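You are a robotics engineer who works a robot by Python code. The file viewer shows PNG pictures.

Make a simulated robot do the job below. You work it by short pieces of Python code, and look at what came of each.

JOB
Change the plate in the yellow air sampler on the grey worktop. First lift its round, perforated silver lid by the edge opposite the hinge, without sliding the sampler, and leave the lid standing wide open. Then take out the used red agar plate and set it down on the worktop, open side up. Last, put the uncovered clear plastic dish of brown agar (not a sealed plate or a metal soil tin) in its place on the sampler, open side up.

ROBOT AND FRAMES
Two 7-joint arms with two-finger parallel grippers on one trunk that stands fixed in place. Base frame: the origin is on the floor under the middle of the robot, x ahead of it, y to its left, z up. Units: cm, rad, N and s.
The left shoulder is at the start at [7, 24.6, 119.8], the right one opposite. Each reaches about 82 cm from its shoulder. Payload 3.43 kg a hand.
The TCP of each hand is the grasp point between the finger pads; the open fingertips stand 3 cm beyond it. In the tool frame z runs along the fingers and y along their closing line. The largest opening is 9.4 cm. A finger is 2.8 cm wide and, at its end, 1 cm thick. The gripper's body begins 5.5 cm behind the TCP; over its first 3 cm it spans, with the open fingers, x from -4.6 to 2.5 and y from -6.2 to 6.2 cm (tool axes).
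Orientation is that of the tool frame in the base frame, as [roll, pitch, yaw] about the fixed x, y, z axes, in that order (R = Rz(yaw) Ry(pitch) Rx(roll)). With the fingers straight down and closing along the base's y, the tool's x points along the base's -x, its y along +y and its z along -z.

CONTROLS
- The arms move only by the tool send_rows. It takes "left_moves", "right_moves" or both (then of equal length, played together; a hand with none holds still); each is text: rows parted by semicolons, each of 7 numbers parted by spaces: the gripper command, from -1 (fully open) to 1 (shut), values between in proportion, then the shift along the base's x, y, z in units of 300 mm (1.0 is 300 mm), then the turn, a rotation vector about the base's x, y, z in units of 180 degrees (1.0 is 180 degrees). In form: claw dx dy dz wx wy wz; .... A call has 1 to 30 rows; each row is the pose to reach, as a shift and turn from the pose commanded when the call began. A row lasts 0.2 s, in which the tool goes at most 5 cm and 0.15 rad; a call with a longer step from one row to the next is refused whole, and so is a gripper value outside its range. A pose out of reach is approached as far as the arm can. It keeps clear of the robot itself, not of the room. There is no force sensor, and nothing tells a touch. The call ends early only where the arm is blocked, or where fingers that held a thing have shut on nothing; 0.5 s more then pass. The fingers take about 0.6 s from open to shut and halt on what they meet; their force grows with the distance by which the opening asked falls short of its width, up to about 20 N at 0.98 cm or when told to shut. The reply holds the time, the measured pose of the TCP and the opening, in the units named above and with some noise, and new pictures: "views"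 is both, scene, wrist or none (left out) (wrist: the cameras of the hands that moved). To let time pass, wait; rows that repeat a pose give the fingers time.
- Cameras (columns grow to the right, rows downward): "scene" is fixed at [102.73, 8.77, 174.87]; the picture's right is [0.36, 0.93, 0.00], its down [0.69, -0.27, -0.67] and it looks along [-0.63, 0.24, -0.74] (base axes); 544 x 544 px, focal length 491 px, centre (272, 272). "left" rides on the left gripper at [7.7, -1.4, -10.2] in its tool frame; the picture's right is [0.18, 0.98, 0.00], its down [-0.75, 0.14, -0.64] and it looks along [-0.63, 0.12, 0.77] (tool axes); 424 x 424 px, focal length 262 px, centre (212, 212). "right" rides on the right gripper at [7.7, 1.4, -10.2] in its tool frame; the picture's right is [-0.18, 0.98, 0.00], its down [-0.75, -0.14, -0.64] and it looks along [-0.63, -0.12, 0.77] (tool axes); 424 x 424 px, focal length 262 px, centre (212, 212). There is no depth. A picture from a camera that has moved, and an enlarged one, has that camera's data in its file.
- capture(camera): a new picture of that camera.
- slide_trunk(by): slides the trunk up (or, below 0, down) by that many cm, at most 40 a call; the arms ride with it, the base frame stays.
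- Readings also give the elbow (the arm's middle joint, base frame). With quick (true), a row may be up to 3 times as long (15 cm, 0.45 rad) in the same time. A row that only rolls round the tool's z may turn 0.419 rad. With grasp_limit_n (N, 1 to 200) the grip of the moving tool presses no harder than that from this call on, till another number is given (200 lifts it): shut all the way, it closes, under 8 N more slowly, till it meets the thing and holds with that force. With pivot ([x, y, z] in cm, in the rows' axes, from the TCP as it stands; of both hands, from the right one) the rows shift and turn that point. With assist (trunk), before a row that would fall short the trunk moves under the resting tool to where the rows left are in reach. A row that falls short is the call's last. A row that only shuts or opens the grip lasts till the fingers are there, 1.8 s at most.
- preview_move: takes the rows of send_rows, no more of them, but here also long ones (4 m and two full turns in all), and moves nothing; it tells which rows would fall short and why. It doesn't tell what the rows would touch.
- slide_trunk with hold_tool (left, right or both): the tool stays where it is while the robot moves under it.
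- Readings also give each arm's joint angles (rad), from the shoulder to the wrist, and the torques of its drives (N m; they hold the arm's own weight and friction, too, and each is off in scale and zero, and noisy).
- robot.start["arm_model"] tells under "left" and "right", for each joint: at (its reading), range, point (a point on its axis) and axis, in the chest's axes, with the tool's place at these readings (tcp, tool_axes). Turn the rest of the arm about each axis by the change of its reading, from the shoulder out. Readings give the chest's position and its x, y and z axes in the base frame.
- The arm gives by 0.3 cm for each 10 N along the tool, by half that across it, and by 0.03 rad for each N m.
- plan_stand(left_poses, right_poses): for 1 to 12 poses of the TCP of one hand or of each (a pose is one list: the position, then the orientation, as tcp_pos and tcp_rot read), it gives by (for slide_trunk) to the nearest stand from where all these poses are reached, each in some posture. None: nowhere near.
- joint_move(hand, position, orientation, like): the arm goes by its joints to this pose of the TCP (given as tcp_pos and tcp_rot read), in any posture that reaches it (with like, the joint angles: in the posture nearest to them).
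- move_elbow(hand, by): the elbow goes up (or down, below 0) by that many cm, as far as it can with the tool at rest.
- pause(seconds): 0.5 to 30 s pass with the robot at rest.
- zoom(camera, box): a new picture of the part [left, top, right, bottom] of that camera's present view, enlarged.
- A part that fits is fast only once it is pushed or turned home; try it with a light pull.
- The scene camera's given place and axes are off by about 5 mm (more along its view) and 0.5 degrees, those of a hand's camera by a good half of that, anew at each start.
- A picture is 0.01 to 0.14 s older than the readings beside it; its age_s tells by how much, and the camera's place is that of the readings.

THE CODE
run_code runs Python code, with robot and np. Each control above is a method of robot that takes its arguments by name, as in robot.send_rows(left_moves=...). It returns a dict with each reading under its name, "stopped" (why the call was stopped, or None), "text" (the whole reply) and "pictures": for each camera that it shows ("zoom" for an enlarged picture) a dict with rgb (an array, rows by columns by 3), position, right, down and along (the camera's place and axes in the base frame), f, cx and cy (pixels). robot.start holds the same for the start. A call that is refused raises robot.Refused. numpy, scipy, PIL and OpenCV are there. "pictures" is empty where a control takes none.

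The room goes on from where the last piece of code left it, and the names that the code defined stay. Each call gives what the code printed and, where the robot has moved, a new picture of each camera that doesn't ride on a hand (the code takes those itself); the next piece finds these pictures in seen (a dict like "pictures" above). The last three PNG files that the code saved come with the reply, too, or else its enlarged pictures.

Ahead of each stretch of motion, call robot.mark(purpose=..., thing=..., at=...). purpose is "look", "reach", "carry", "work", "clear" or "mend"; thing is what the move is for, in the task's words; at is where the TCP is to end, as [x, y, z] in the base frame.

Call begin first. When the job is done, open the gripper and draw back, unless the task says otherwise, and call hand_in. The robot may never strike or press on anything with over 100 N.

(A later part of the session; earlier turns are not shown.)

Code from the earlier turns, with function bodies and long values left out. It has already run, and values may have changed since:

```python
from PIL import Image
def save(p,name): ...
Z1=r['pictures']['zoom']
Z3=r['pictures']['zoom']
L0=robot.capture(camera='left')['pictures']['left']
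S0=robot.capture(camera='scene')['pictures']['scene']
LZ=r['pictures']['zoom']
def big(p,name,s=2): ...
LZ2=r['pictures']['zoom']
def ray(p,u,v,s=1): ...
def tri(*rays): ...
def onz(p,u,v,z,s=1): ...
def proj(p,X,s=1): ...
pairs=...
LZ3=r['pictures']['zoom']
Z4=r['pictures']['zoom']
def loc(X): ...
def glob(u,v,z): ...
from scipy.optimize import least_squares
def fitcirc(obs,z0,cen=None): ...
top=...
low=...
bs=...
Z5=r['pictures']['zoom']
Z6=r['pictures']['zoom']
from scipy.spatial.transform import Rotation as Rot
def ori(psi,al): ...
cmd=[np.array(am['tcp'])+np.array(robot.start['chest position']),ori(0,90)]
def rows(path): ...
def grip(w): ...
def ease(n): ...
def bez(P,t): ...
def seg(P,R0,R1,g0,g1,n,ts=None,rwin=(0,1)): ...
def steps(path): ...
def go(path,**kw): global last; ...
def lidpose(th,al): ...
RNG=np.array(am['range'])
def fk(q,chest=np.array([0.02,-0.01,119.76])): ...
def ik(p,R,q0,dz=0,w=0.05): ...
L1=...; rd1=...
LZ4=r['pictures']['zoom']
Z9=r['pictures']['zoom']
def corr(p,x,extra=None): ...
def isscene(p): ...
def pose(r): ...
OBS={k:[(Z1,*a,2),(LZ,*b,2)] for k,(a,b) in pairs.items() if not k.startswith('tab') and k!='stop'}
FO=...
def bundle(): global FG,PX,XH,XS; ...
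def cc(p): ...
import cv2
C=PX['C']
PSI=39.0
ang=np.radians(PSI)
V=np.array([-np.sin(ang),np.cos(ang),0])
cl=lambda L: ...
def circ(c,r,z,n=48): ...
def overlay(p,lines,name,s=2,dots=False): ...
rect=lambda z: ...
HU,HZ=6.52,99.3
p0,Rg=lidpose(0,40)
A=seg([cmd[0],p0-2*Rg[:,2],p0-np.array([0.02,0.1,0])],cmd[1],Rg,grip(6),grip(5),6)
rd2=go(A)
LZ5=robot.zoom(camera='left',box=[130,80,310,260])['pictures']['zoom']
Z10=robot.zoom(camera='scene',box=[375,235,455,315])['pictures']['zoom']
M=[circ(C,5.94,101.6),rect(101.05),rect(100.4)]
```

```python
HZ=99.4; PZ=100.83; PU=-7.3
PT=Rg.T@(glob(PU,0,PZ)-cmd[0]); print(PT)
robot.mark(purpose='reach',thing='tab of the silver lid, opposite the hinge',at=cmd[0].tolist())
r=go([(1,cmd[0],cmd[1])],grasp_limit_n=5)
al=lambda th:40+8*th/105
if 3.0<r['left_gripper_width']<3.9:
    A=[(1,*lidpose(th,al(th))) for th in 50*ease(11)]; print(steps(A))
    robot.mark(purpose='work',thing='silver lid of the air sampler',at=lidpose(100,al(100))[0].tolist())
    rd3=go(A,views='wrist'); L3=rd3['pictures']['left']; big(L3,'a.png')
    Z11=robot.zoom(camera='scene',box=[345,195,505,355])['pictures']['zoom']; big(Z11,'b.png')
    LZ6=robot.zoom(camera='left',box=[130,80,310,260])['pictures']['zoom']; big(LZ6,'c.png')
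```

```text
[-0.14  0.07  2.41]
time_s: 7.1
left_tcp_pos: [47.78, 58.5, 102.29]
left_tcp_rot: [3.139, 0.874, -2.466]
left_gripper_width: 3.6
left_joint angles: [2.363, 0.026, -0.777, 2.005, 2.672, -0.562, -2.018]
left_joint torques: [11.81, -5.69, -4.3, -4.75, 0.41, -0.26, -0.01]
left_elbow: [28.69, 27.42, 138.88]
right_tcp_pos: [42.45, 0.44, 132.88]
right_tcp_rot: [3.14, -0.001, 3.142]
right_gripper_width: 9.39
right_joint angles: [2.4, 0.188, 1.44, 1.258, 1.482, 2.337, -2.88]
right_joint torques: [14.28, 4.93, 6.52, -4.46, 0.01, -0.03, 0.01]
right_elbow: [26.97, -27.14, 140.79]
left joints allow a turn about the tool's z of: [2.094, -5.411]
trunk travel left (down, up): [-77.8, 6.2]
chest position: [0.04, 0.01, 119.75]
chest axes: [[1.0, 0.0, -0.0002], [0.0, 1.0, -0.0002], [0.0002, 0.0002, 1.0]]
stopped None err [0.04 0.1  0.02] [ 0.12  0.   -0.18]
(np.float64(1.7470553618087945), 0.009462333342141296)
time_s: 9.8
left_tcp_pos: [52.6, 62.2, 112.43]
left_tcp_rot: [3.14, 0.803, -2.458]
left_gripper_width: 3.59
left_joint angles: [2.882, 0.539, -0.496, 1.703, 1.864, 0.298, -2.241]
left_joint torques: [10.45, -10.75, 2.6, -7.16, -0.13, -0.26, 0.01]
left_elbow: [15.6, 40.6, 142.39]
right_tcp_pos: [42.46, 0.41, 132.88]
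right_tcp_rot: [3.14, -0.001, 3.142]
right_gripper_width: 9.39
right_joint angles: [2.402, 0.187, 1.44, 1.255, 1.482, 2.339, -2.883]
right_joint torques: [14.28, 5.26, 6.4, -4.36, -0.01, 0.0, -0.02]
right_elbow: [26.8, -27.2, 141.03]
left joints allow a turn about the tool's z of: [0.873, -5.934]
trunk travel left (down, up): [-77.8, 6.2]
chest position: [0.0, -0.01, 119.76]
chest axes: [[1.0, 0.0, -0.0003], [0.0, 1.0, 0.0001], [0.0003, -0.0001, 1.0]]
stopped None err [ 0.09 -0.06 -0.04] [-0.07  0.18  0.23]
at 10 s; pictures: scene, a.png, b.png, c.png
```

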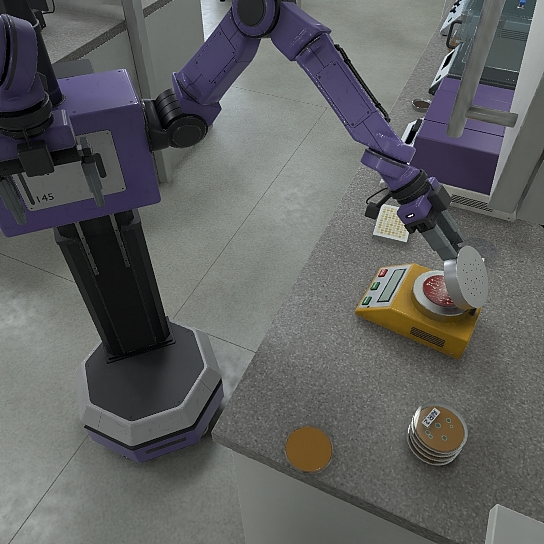

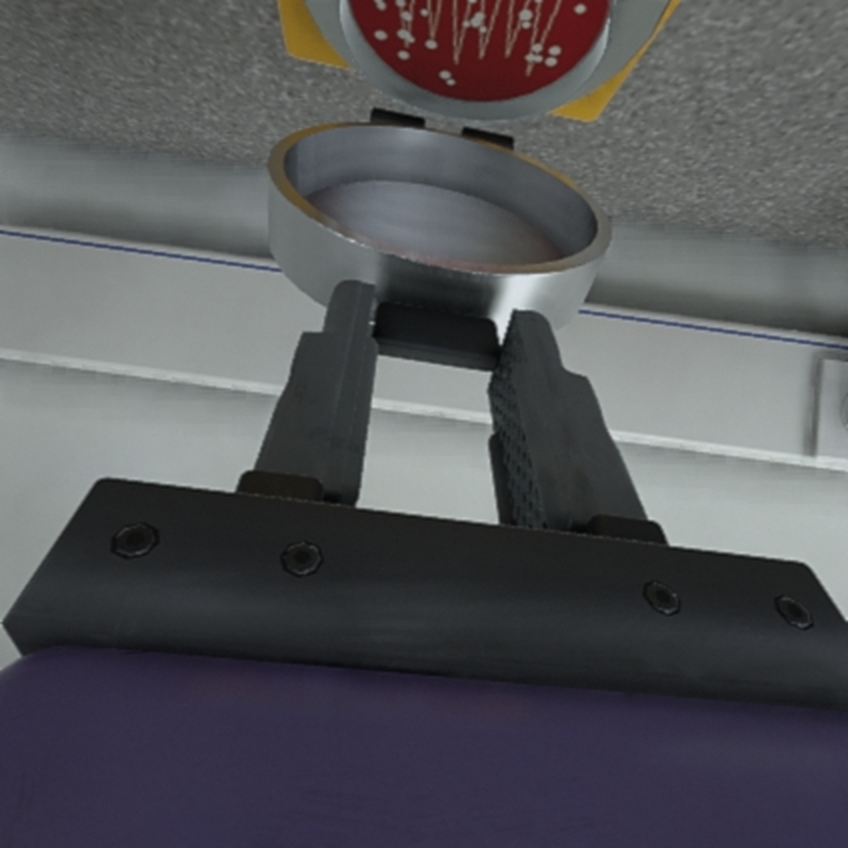

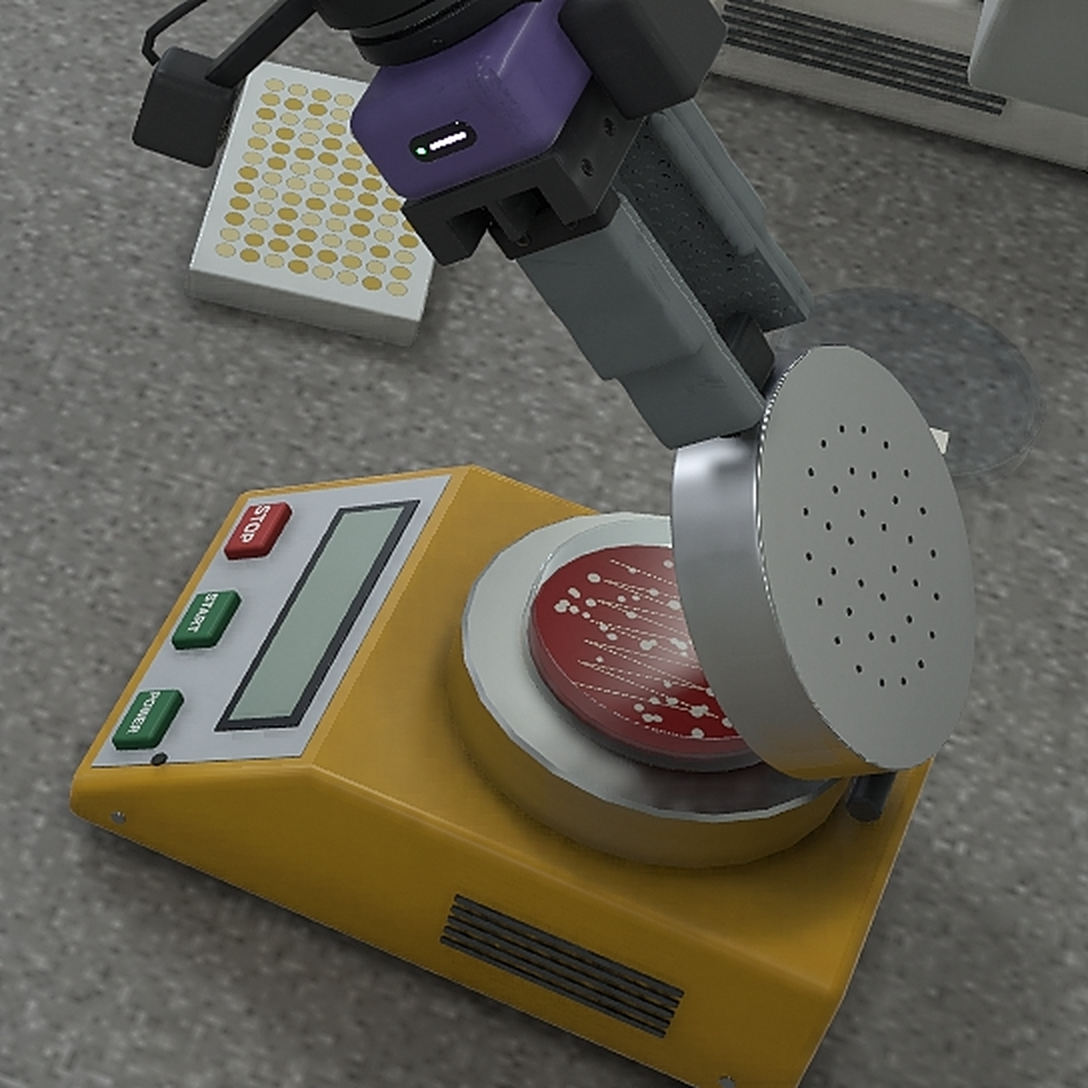

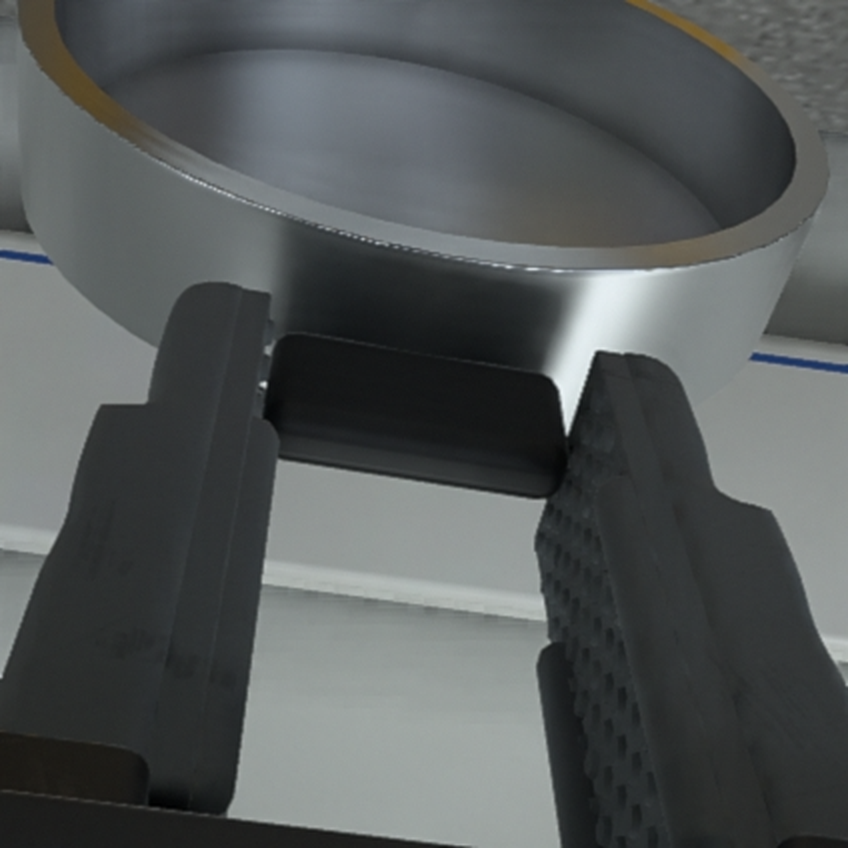

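```python
def lidpts(L,th):
    R=Rot.from_rotvec(V*np.radians(th)).as_matrix(); H=glob(HU,0,99.3)
    return (np.array(L)-H)@R.T+H
def lidM(th): return [lidpts(L,th) for L in [circ(C,5.94,101.6),circ(C,6,99.0),rect(101.05),rect(100.4)]]
for th in [46,48,50,52]: print(th,proj(cc(Z11),lidpts([C],th),2))
overlay(Z11,lidM(49),'a.png');overlay(L3,lidM(49),'b.png')
A=[(1,*lidpose(th,al(th))) for th in np.arange(55,111,5)]
print(robot.preview_move(left_moves=rows(A))['text'])
ZT=88.8
D=onz(cc(Z5),543,562,ZT+1.4,2); print('brown dish rim centre',D)
Rs=ori(PSI,76)
B=A[:-1]+[(-1,glob(-2,0,114),ori(PSI,60)),(-1,glob(-1.5,0,107),Rs),(-1,glob(-.3,0,102.4),Rs),(-1,glob(-1,0,107),Rs),(-1,np.array([56,38,103.]),ori(15,76)),(-1,np.array([56,36,92.3]),ori(15,76)),(-1,np.array([56,36,98]),ori(15,76)),(-1,np.array([D[0]-1,D[1],98]),ori(5,76)),(-1,np.array([D[0]-.3,D[1],92.3]),ori(5,76)),(-1,glob(-1.5,-15,107),Rs),(-1,glob(-.3,0,102.4),Rs)]
print(len(A)-1,robot.preview_move(left_moves=rows(B))['text'])
```

```text
46 [[859.92 554.18]]
48 [[868.98 554.92]]
50 [[878.1  555.89]]
52 [[887.26 557.1 ]]
left hand would fall short: row 12 (row 12: joint 7 at its end (1 is at the shoulder); short by 0.8 cm and 0.0 rad; another posture of the arm reaches the last pose; with assist the robot looks for a place from which the rows are in reach)
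brown dish rim centre [71.98 27.79 90.2 ]
11 left hand would fall short: row 13, 14, 15, 16, 19, 20, 22 (row 13: joint 7 at its end (1 is at the shoulder); short by 1.8 cm and 0.07 rad; another posture of the arm reaches the last pose; with assist the robot looks for a place from which the rows are in reach)
at 10 s; pictures: scene, a.png, b.png
```

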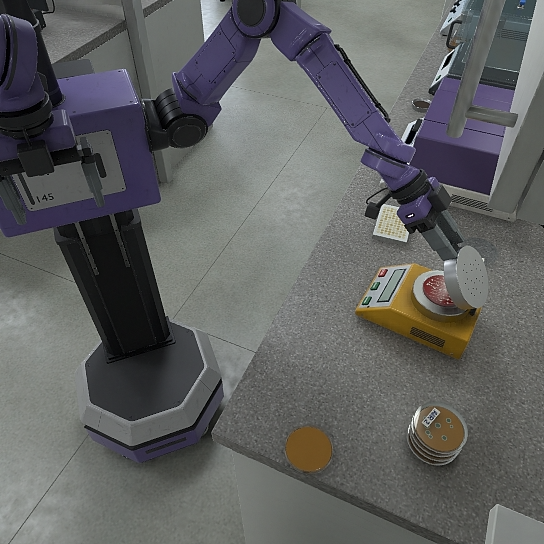

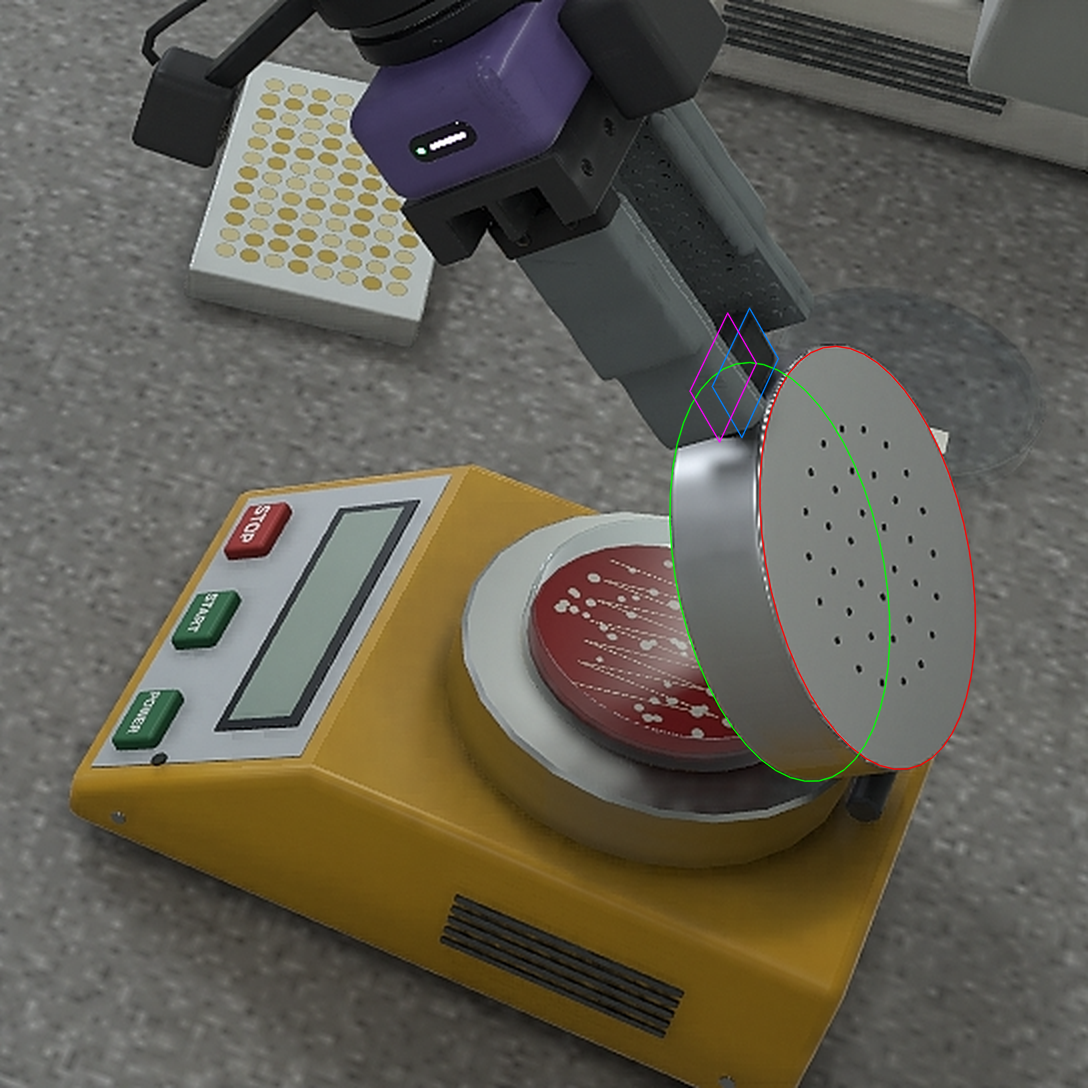

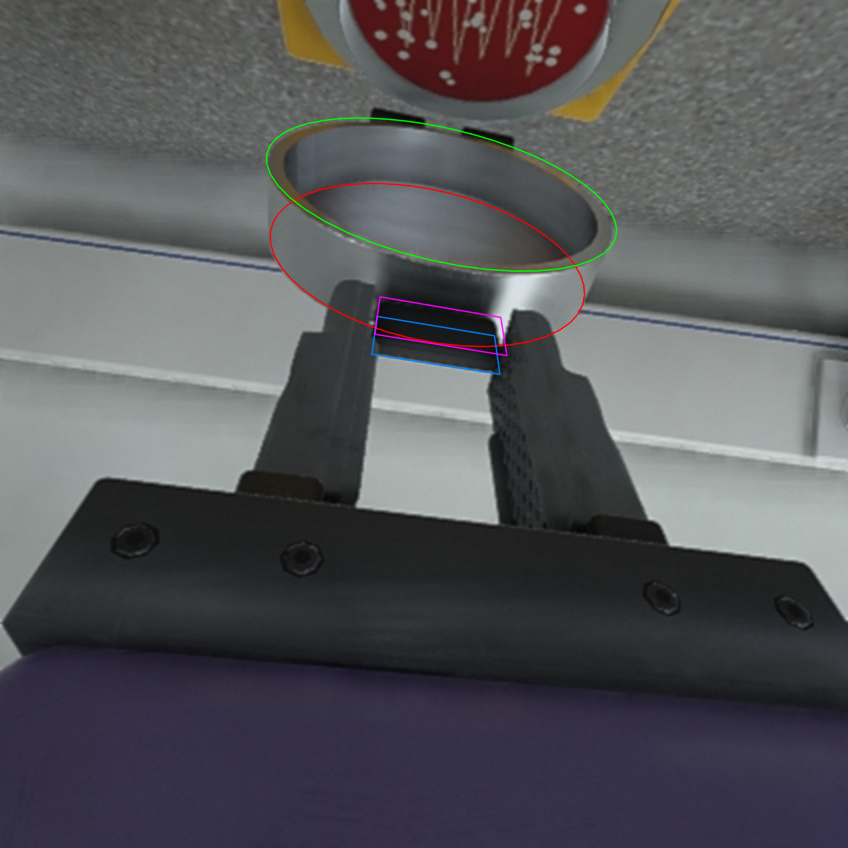

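```python
qn=np.array(rd3['left_joint angles'])
q=qn.copy()
for g,p,R in B:
    q,e,el=ik(p,R,q); print(q,round(e,2),el,loc(p))
print()
rng=np.random.default_rng(0)
def allsol(p,R,n=40,dz=0):
    S=[]
    for i in range(n):
        q0=RNG[:,0]+rng.random(7)*(RNG[:,1]-RNG[:,0])
        q,e,el=ik(p,R,q0,dz,0.01)
        if e<0.05: S.append((q,el))
    return sorted(S,key=lambda s:(np.sign(s[0][5]),s[0][2]))
for q,el in allsol(glob(-.3,0,102.4),Rs): print(q,el)
```

```text
[ 2.88  0.59 -0.46  1.64  1.88  0.36 -2.33] 0.0 [ 15.63  41.74 141.66] [ -2.06  -0.07 113.12]
[ 2.87  0.63 -0.42  1.58  1.9   0.42 -2.42] 0.0 [ 15.74  42.62 140.9 ] [ -0.97  -0.07 113.68]
[ 2.85  0.67 -0.37  1.52  1.92  0.48 -2.49] 0.0 [ 16.08  43.35 140.11] [  0.17  -0.07 114.13]
[ 2.81  0.7  -0.33  1.45  1.94  0.52 -2.57] 0.0 [ 16.61  43.96 139.27] [  1.34  -0.07 114.49]
[ 2.77  0.73 -0.28  1.37  1.96  0.57 -2.63] 0.0 [ 17.29  44.47 138.39] [  2.54  -0.07 114.75]
[ 2.72  0.75 -0.23  1.29  1.98  0.61 -2.7 ] 0.0 [ 18.12  44.88 137.45] [  3.76  -0.07 114.9 ]
[ 2.66  0.77 -0.17  1.21  2.    0.65 -2.77] 0.0 [ 19.06  45.19 136.45] [  4.98  -0.07 114.94]
[ 2.59  0.79 -0.11  1.12  2.03  0.69 -2.83] 0.0 [ 20.11  45.39 135.38] [  6.2   -0.07 114.88]
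[ 2.51  0.8  -0.05  1.02  2.06  0.72 -2.9 ] 0.0 [ 21.27  45.48 134.2 ] [  7.41  -0.07 114.72]
[ 2.42  0.81  0.01  0.92  2.1   0.76 -2.97] 0.0 [ 22.52  45.45 132.89] [  8.6   -0.07 114.45]
[ 2.29  0.9   0.32  0.8   1.84  0.88 -2.99] 0.0 [ 22.96  46.72 129.96] [  9.76  -0.07 114.08]
[ 2.89  0.89 -0.14  1.39  1.76  1.02 -2.83] 0.0 [ 14.36  47.32 136.42] [ -2.  -0. 114.]
[ 2.52  1.08  0.28  1.18  1.57  1.35 -2.99] 1.33 [ 17.77  49.7  129.85] [ -1.5   0.  107. ]
[ 2.31  1.1   0.43  1.11  1.57  1.28 -2.99] 1.11 [ 19.35  49.87 127.3 ] [ -0.3  -0.  102.4]
[ 2.49  1.07  0.31  1.17  1.57  1.35 -2.99] 1.58 [ 18.09  49.62 129.71] [ -1.   0. 107.]
[ 2.43  0.91  0.47  1.68  1.54  1.19 -2.73] 0.0 [ 21.33  46.67 132.24] [-15.66 -21.12 103.  ]
[ 2.15  0.85  0.5   1.66  1.48  0.94 -2.5 ] 0.0 [ 25.23  45.51 128.62] [-16.92 -22.67  92.3 ]
[ 2.3   0.88  0.5   1.7   1.51  1.07 -2.59] 0.0 [ 23.36  45.99 130.84] [-16.92 -22.67  98.  ]
[ 1.79  0.46  0.96  0.93  1.57  1.25 -2.99] 1.11 [ 33.75  35.3  123.95] [-10.44 -38.47  98.  ]
[ 1.65  0.41  0.99  0.82  1.57  1.16 -2.99] 1.23 [ 34.56  33.98 120.41] [ -9.9  -38.91  92.3 ]
[ 2.06  0.85  0.81  0.96  1.46  1.51 -2.9 ] 0.0 [ 26.31  44.87 127.76] [ -1.5 -15.  107. ]
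[ 2.31  1.1   0.43  1.11  1.57  1.28 -2.99] 1.11 [ 19.35  49.87 127.3 ] [ -0.3  -0.  102.4]

[ 0.99  0.46 -2.56  1.03 -2.58 -2.27  0.69] [ 29.44  38.95 108.01]
[-0.94  2.02 -2.56  1.03 -0.85 -1.36  0.83] [ 19.88  49.94 126.08]
[-1.14  1.94 -2.19  1.03 -1.01 -1.48  0.9 ] [ 19.28  50.73 123.5 ]
[-1.14  1.94 -2.19  1.03 -1.01 -1.48  0.9 ] [ 19.28  50.73 123.5 ]
[ 2.07  0.32 -0.84  1.03  1.03 -1.13 -0.02] [ 31.53  35.76 130.79]
[ 2.18  0.43 -0.63  1.03  0.65 -1.05  0.1 ] [ 29.31  38.38 132.41]
[ 2.22  0.49 -0.54  1.03  0.5  -1.03  0.16] [ 28.37  39.51 132.76]
[ 2.23  0.5  -0.52  1.03  0.45 -1.02  0.18] [ 28.1   39.84 132.82]
[ 2.24  0.52 -0.49  1.03  0.39 -1.02  0.2 ] [ 27.71  40.3  132.89]
[ 2.31  0.67 -0.28  1.03  0.03 -1.03  0.38] [ 25.38  43.11 132.69]
[ 2.35  0.84 -0.01  1.03 -0.36 -1.11  0.58] [ 22.81  46.25 131.12]
[ 2.34  0.9   0.09  1.03 -0.48 -1.15  0.64] [ 22.07  47.18 130.3 ]
[ 2.3   1.02  0.32  1.03 -0.68 -1.25  0.75] [ 20.79  48.77 128.33]
[ 2.12  1.16  0.75  1.03 -0.93 -1.42  0.87] [ 19.54  50.38 124.84]
[ 1.64  1.25  1.51  1.03 -1.17 -1.63  0.96] [ 19.06  51.09 120.4 ]
[ 1.53  1.24  1.67  1.03 -1.22 -1.67  0.98] [ 19.08  51.09 119.53]
[ 1.5   1.24  1.71  1.03 -1.23 -1.68  0.98] [ 19.09  51.08 119.32]
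[ 1.05  1.15  2.42  1.03 -1.44 -1.89  1.02] [ 19.85  50.3  115.06]
[ 1.68  0.15 -1.44  1.03 -2.07  1.53  2.19] [ 35.09  31.7  122.57]
[ 2.27  0.57 -0.41  1.03  2.85  1.02  2.87] [ 26.84  41.34 132.95]
[0.99 1.12 2.56 1.03 0.39 1.94 2.91] [ 20.17  49.94 114.08]
at 10 s; pictures: none, as the robot has not moved
```

```python
A=[(1,*lidpose(th,al(th))) for th in 50+41*ease(9)]; print(steps(A))
t=robot.preview_move(left_moves=rows(A))['text']; print(t)
robot.mark(purpose='work',thing='silver lid of the air sampler',at=lidpose(100,al(100))[0].tolist())
rd4=go(A,views='wrist'); L4=rd4['pictures']['left']; overlay(L4,lidM(90),'a.png')
Z12=robot.zoom(camera='scene',box=[350,190,530,370])['pictures']['zoom']; overlay(Z12,lidM(90)+[[PX[k] for k in ['pan1','pan2','pan3','pan4','pan1']]],'b.png')
LZ7=robot.zoom(camera='left',box=[130,80,310,260])['pictures']['zoom']; big(LZ7,'c.png')
```

```text
(np.float64(1.7442561193201933), 0.009467430861365105)
every row is in reach
time_s: 12.0
left_tcp_pos: [59.97, 68.38, 114.88]
left_tcp_rot: [3.141, 0.75, -2.46]
left_gripper_width: 3.59
left_joint angles: [2.573, 0.808, -0.075, 1.094, 1.997, 0.71, -2.84]
left_joint torques: [11.54, -11.35, 4.3, -6.16, -0.06, -0.27, 0.05]
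left_elbow: [20.19, 45.67, 134.6]
right_tcp_pos: [42.44, 0.43, 132.89]
right_tcp_rot: [3.14, -0.001, 3.142]
right_gripper_width: 9.39
right_joint angles: [2.402, 0.187, 1.44, 1.255, 1.482, 2.339, -2.883]
right_joint torques: [14.06, 4.6, 6.18, -4.57, -0.01, 0.03, -0.03]
right_elbow: [26.8, -27.2, 141.03]
left joints allow a turn about the tool's z of: [0.175, -6.109]
trunk travel left (down, up): [-77.8, 6.2]
chest position: [-0.02, 0.02, 119.76]
chest axes: [[1.0, 0.0, -0.0002], [0.0, 1.0, -0.0002], [0.0002, 0.0002, 1.0]]
stopped None err [0.04 0.11 0.02] [-0.04  0.09  0.08]
at 12 s; pictures: scene, a.png, b.png, c.png
```

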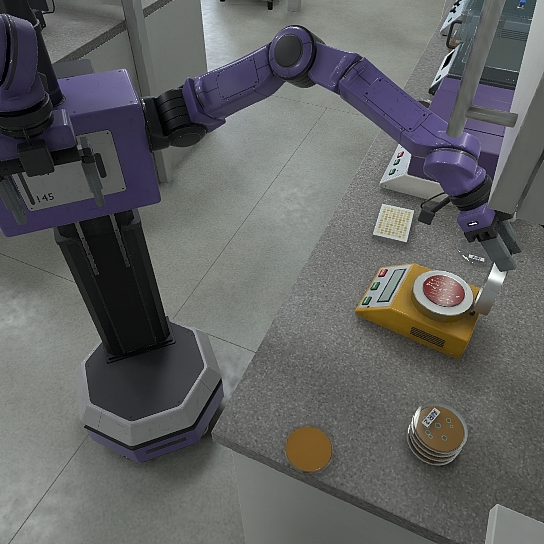

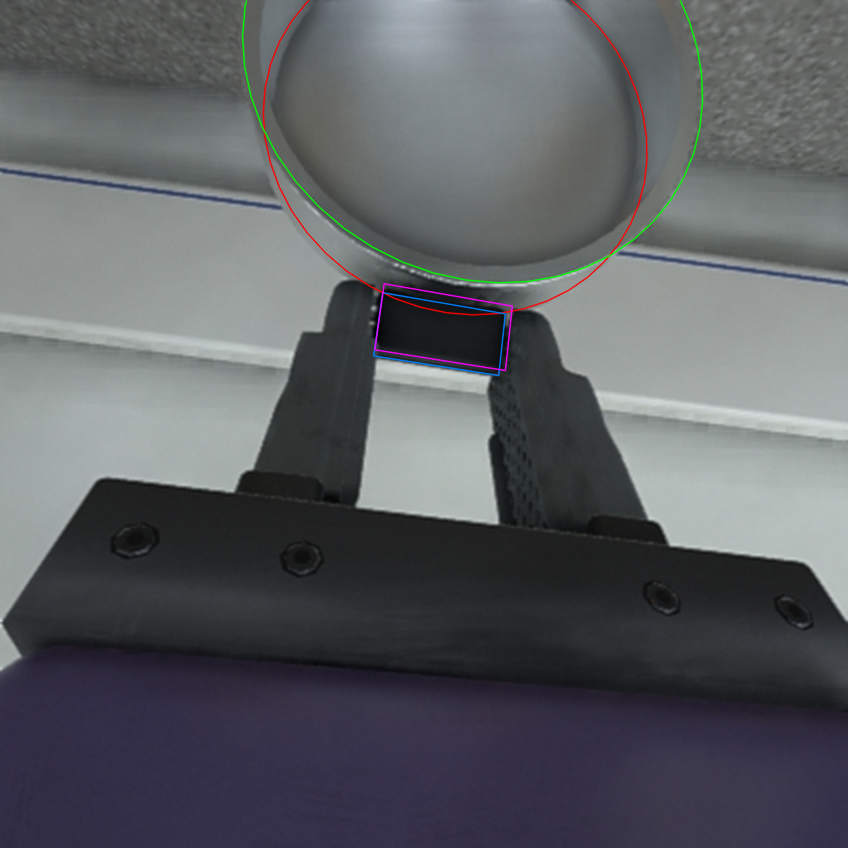

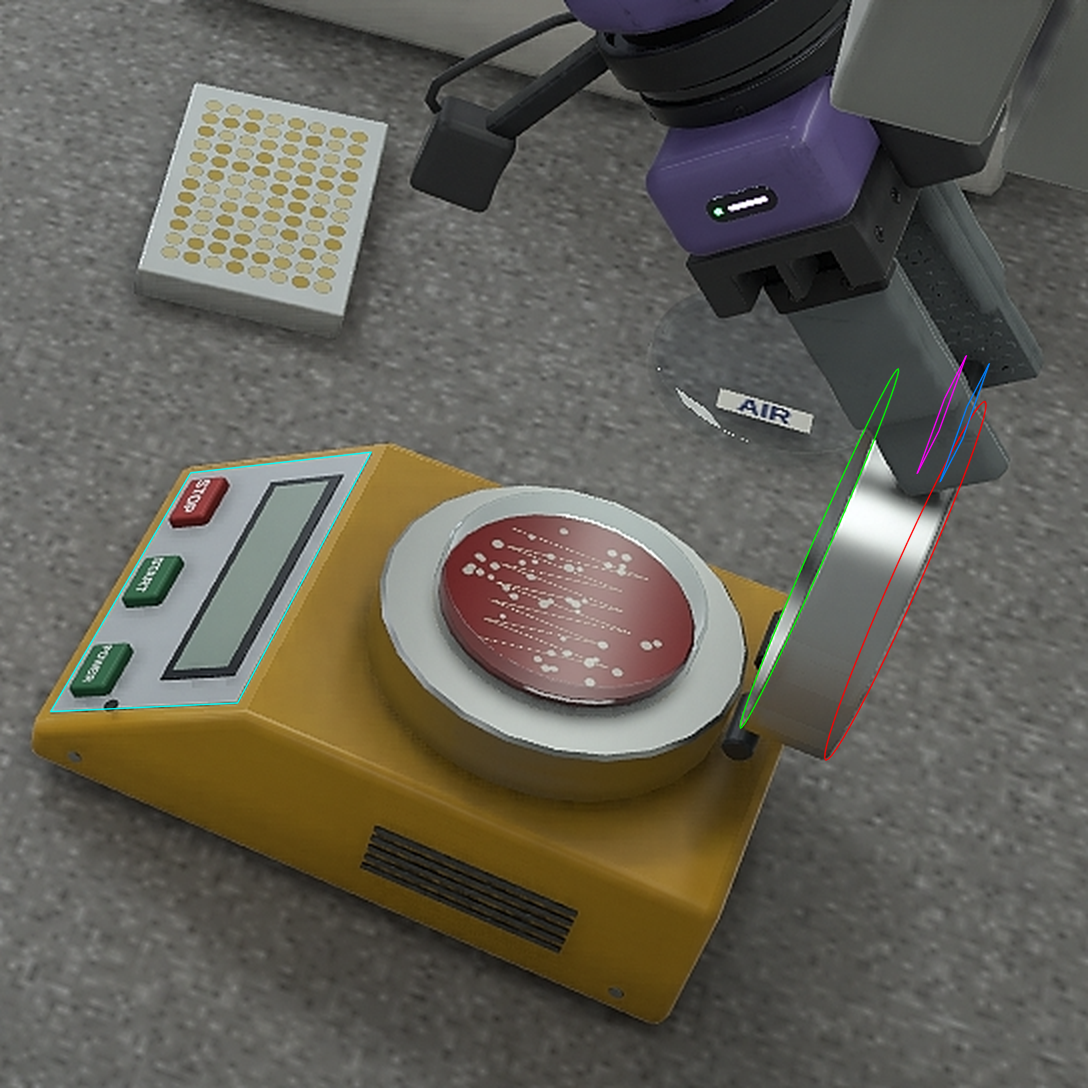

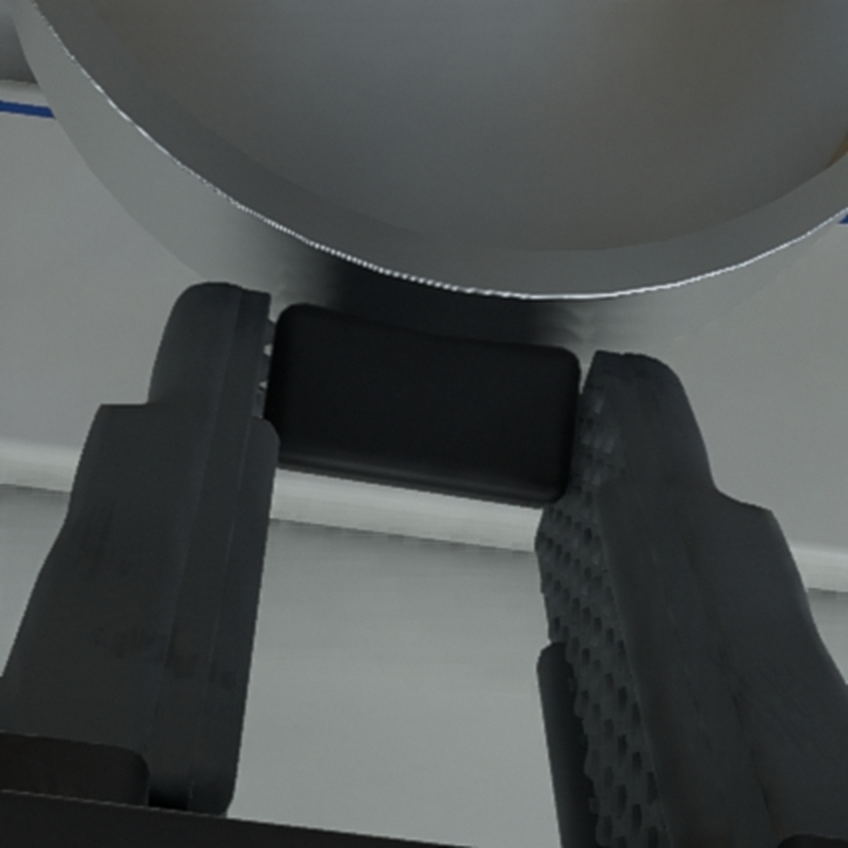

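```python
A=[(1,*lidpose(th,al(91)-(th-91)*0.1)) for th in 91+11*ease(5)]; print(steps(A))
t=robot.preview_move(left_moves=rows(A))['text']; print(t)
if 'every row' in t:
    robot.mark(purpose='work',thing='silver lid of the air sampler',at=A[-1][1].tolist())
    rd5=go(A,views='wrist',grasp_limit_n=2.5); L5=rd5['pictures']['left']; overlay(L5,lidM(101),'a.png')
    Z13=robot.zoom(camera='scene',box=[354,190,544,380])['pictures']['zoom']; overlay(Z13,lidM(101)+[[PX[k] for k in ['pan1','pan2','pan3','pan4','pan1']]],'b.png')
    LZ8=robot.zoom(camera='left',box=[130,80,310,260])['pictures']['zoom']; big(LZ8,'c.png')
```

```text
(np.float64(0.8169430902351036), 0.005932700396105655)
every row is in reach
time_s: 13.5
left_tcp_pos: [61.97, 69.99, 114.26]
left_tcp_rot: [3.141, 0.768, -2.46]
left_gripper_width: 3.59
left_joint angles: [2.409, 0.826, 0.047, 0.918, 2.042, 0.733, -2.932]
left_joint torques: [12.25, -10.94, 3.95, -6.48, -0.05, -0.25, 0.03]
left_elbow: [22.58, 45.72, 132.51]
right_tcp_pos: [42.42, 0.41, 132.9]
right_tcp_rot: [3.14, -0.001, 3.142]
right_gripper_width: 9.39
right_joint angles: [2.402, 0.187, 1.44, 1.255, 1.482, 2.339, -2.883]
right_joint torques: [13.77, 4.67, 6.48, -4.78, -0.02, -0.01, -0.05]
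right_elbow: [26.8, -27.2, 141.03]
left joints allow a turn about the tool's z of: [0.0, -6.109]
trunk travel left (down, up): [-77.8, 6.2]
chest position: [-0.04, 0.01, 119.76]
chest axes: [[1.0, -0.0001, 0.0], [0.0001, 1.0, -0.0001], [0.0, 0.0001, 1.0]]
stopped None err [0.05 0.1  0.01] [-0.08  0.14  0.08]
at 14 s; pictures: scene, a.png, b.png, c.png
```

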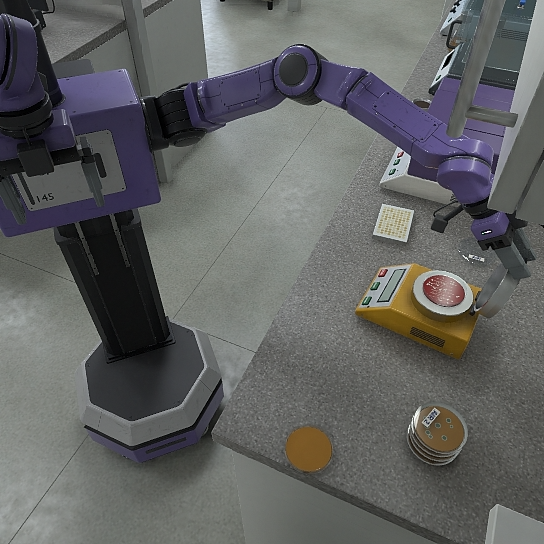

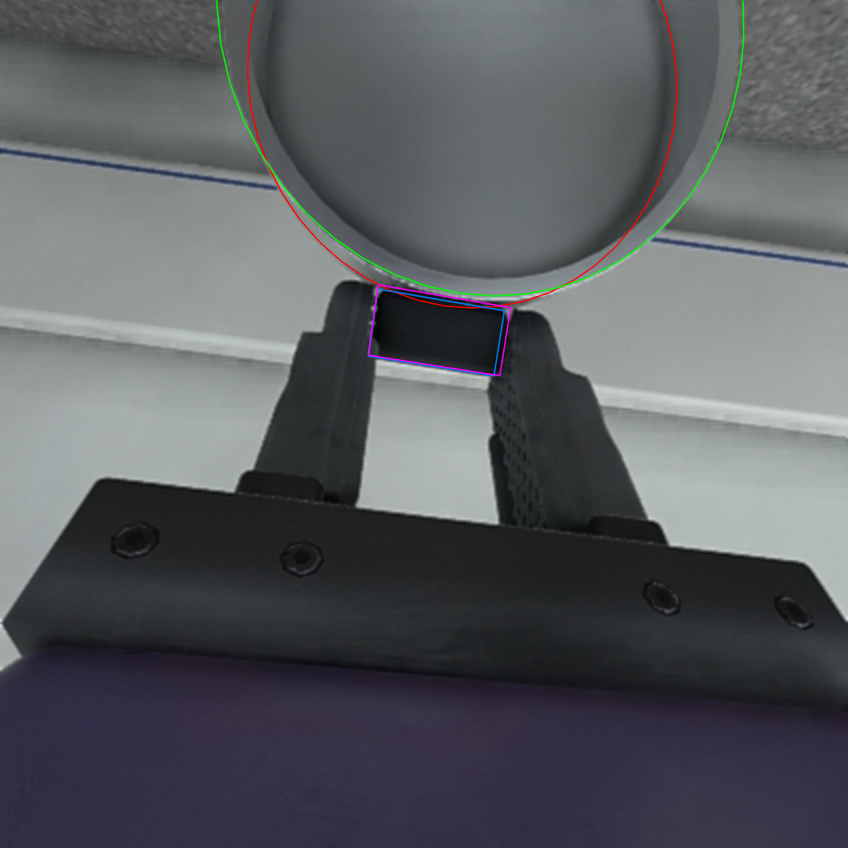

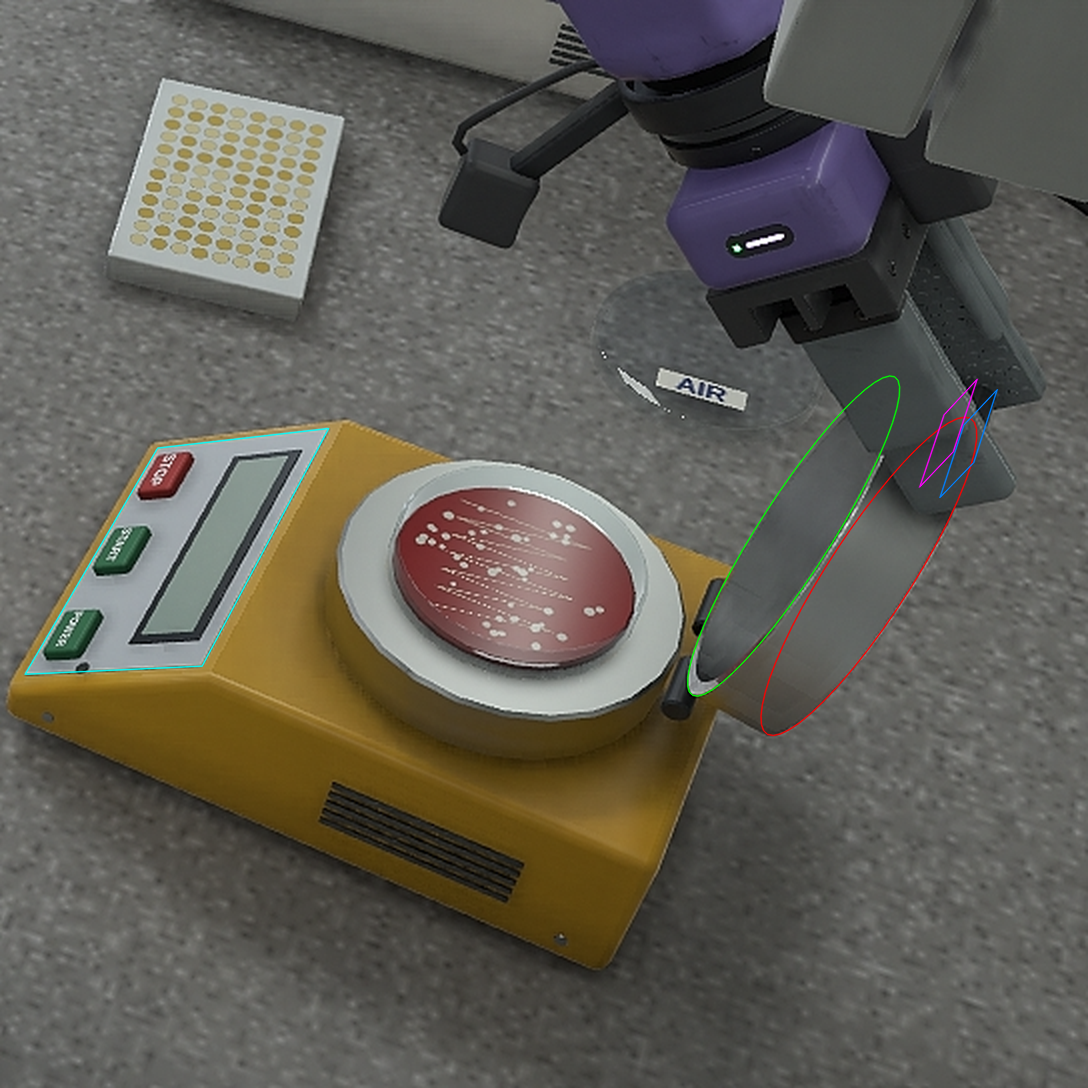

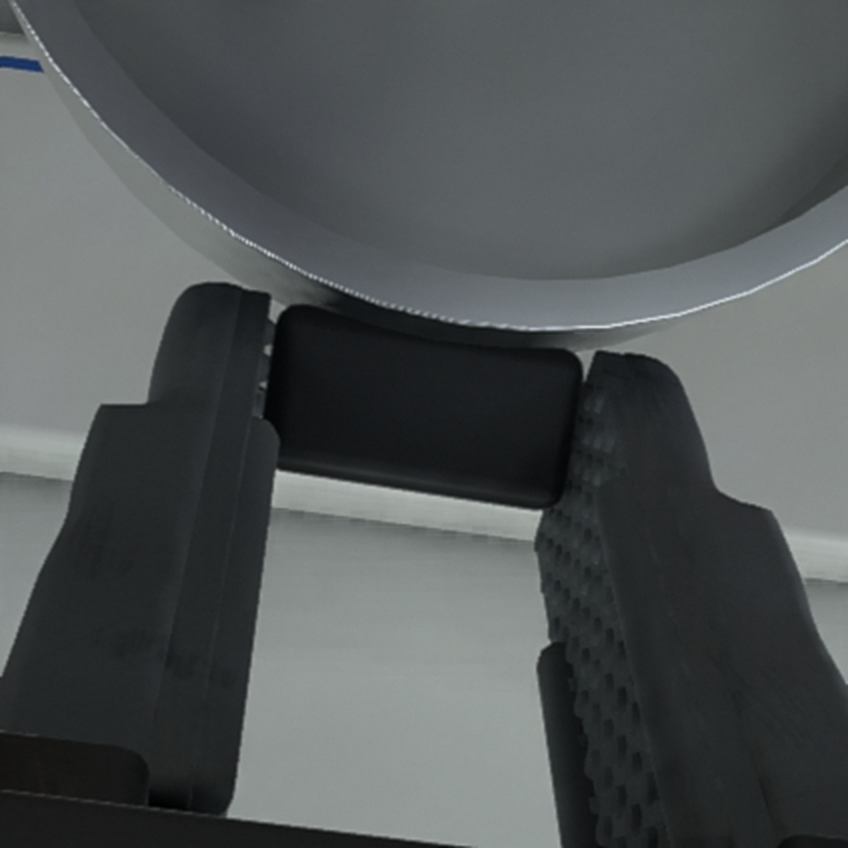

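```python
Z14=robot.zoom(camera='scene',box=[406,255,482,331])['pictures']['zoom']; big(Z14,'a.png')
overlay(Z14,[circ(C,4.3,99.0),circ(C,4.3,100.4),circ(C,6,98.96)],'b.png',dots=True)
def spl(keys,n):
    # keys: (t,u,v,z,psi,al)
    from scipy.interpolate import PchipInterpolator
    K=np.array(keys,float); f=PchipInterpolator(K[:,0],K[:,1:]); 
    return [f(t) for t in np.linspace(K[0,0],K[-1,0],n+1)[1:]]
l0=loc(cmd[0]); a0=al(91)-1.1; print(l0,a0)
for um,zm,psm,alm in [(0,117,39,30),(0,117,25,30),(-2,116,25,35),(-4,114,30,40),(-4,114,39,35),(-6,112,39,40),(-6,112,30,45),(0,117,15,30),(-2,116,15,25)]:
    K=[(0,*l0,39,a0),(2,l0[0]-2,0,l0[2]+2.2,39,a0-1),(8,um,0,zm,psm,alm),(18,-2,0,108,39,76)]
    P=[(-1,glob(*k[:3]),ori(*k[3:])) for k in spl(K,18)]+[(-1,glob(-.3,0,102.4),Rs)]
    print(um,zm,psm,alm,robot.preview_move(left_moves=rows(P))['text'][:150])
```

```text
[  9.01  -0.07 114.25] 45.833333333333336
0 117 39 30 every row is in reach
0 117 25 30 every row is in reach
-2 116 25 35 left hand would fall short: row 18, 19 (row 18: joint 7 at its end (1 is at the shoulder); short by 1.1 cm and 0.122 rad; another posture of the arm r
-4 114 30 40 left hand would fall short: row 18, 19 (row 18: joint 7 at its end (1 is at the shoulder); short by 0.7 cm and 0.087 rad; another posture of the arm r
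-4 114 39 35 every row is in reach
-6 112 39 40 every row is in reach
-6 112 30 45 left hand would fall short: row 18, 19 (row 18: joint 7 at its end (1 is at the shoulder); short by 0.8 cm and 0.07 rad; another posture of the arm re
0 117 15 30 left hand would fall short: row 6, 7, 8, 9, 10, 11, 12, 13, 14, 15, 17, 18, 19 (row 6: joint 1, 7 at its end (1 is at the shoulder); short by 0.5 cm a
-2 116 15 25 left hand would fall short: row 16, 17, 18, 19 (row 16: joint 3, 7 at its end (1 is at the shoulder); short by 1.1 cm and 0.175 rad; another posture o
at 14 s; pictures: scene, a.png, b.png
```

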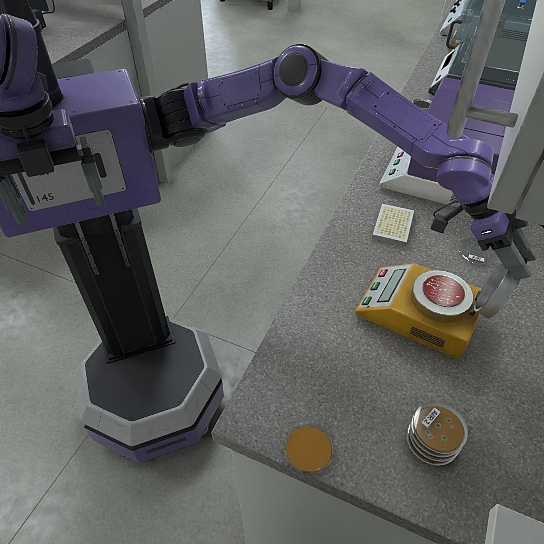

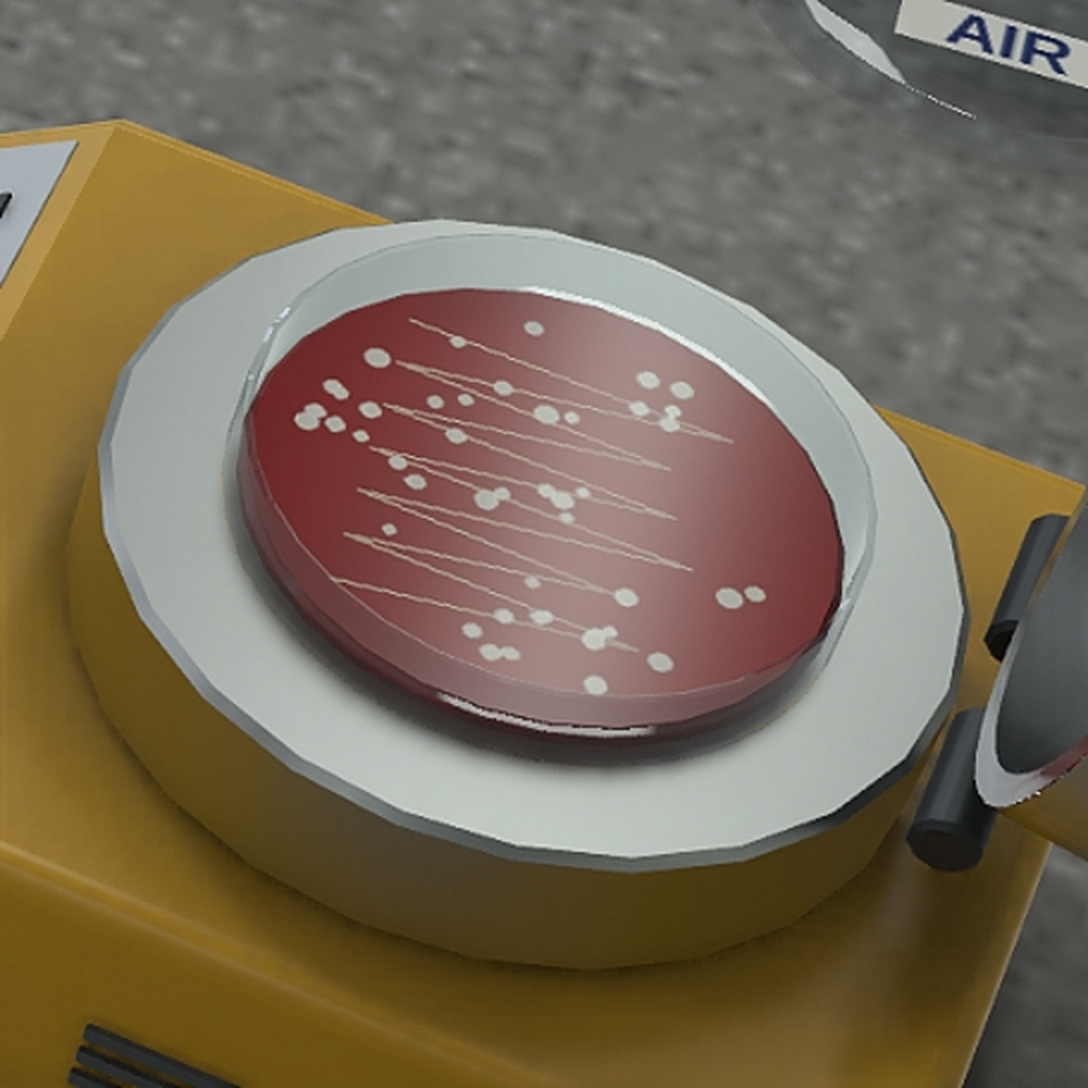

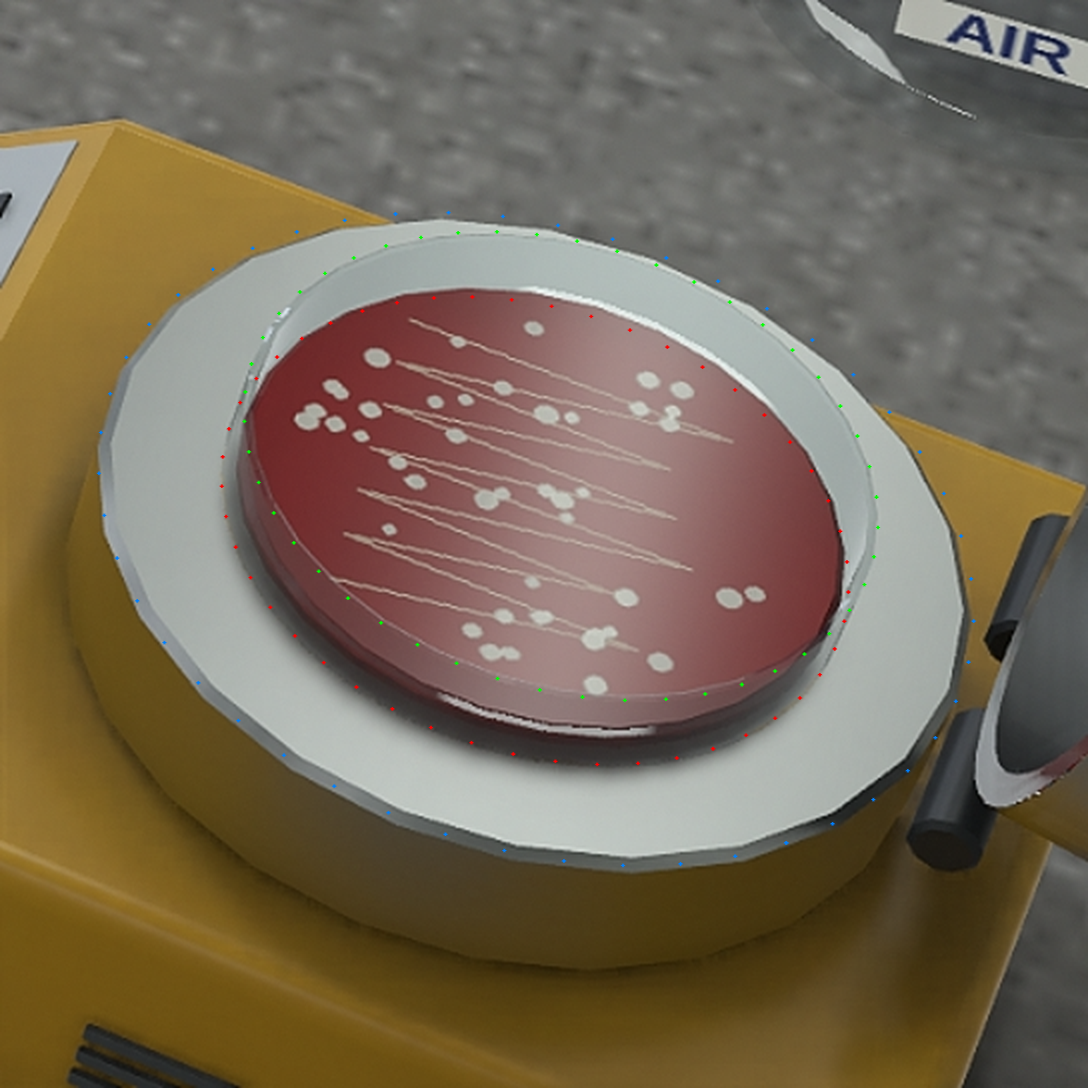

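```python
pe=glob(l0[0]-3,0,l0[2]+2.2)
A=[(grip(5.5),cmd[0],cmd[1])]+seg([cmd[0],glob(l0[0]-1.2,0,l0[2]+1.6),pe],cmd[1],ori(39,a0-2),grip(5.5),grip(7),4); print(steps(A))
t=robot.preview_move(left_moves=rows(A))['text']; print(t)
if 'every row' in t:
    robot.mark(purpose='clear',thing='silver lid of the air sampler',at=pe.tolist())
    rd6=go(A)
    Z15=robot.zoom(camera='scene',box=[354,190,544,380])['pictures']['zoom']; overlay(Z15,lidM(101)+[[PX[k] for k in ['pan1','pan2','pan3','pan4','pan1']]],'b.png')
    l1=loc(cmd[0])
    for um,zm,psm,alm in [(0,116,39,30),(0,116,39,35),(-2,115.5,39,32),(-2,115.5,39,36),(-3,115,39,33),(-3,115,39,38),(-4,114,39,35),(-4,114,39,40),(-3,115,43,36)]:
        K=[(0,*l1,39,a0-2),(7,um,0,zm,psm,alm),(18,-1.5,0,106.8,39,76)]
        P=[(-1,glob(*k[:3]),ori(*k[3:])) for k in spl(K,18)]+[(-1,glob(-.4,0,102.45),Rs)]
        print(um,zm,psm,alm,robot.preview_move(left_moves=rows(P))['text'][:150])
```

```text
(np.float64(1.3370028947632062), 0.012341341494884426)
every row is in reach
time_s: 15.5
left_tcp_pos: [59.55, 68.06, 116.63]
left_tcp_rot: [-3.14, 0.804, -2.459]
left_gripper_width: 7.12
left_joint angles: [2.646, 0.777, -0.152, 1.166, 1.995, 0.632, -2.766]
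left_joint torques: [12.12, -12.24, 4.62, -6.95, -0.11, -0.42, 0.0]
left_elbow: [19.11, 45.33, 136.1]
right_tcp_pos: [42.44, 0.44, 132.89]
right_tcp_rot: [3.14, -0.001, 3.142]
right_gripper_width: 9.39
right_joint angles: [2.4, 0.188, 1.442, 1.26, 1.482, 2.335, -2.88]
right_joint torques: [14.12, 5.29, 6.66, -4.36, 0.0, 0.01, -0.02]
right_elbow: [26.9, -27.12, 140.93]
left joints allow a turn about the tool's z of: [0.175, -6.109]
trunk travel left (down, up): [-77.8, 6.2]
chest position: [-0.13, 0.1, 119.85]
chest axes: [[1.0, 0.0, -0.0001], [0.0, 1.0, -0.0002], [0.0001, 0.0002, 1.0]]
stopped None err [-0.    0.01  0.18] [-0.11  0.04  0.04]
0 116 39 30 every row is in reach
0 116 39 35 left hand would fall short: row 18, 19 (row 18: joint 7 at its end (1 is at the shoulder); short by 0.9 cm and 0.087 rad; another posture of the arm r
-2 115.5 39 32 every row is in reach
-2 115.5 39 36 left hand would fall short: row 18, 19 (row 18: joint 7 at its end (1 is at the shoulder); short by 0.7 cm and 0.07 rad; another posture of the arm re
-3 115 39 33 every row is in reach
-3 115 39 38 left hand would fall short: row 18, 19 (row 18: joint 7 at its end (1 is at the shoulder); short by 0.7 cm and 0.07 rad; another posture of the arm re
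-4 114 39 35 every row is in reach
-4 114 39 40 left hand would fall short: row 18, 19 (row 18: joint 7 at its end (1 is at the shoulder); short by 0.6 cm and 0.052 rad; another posture of the arm r
-3 115 43 36 left hand would fall short: row 18, 19 (row 18: joint 7 at its end (1 is at the shoulder); short by 0.6 cm and 0.052 rad; another posture of the arm r
at 16 s; pictures: scene, b.png
```

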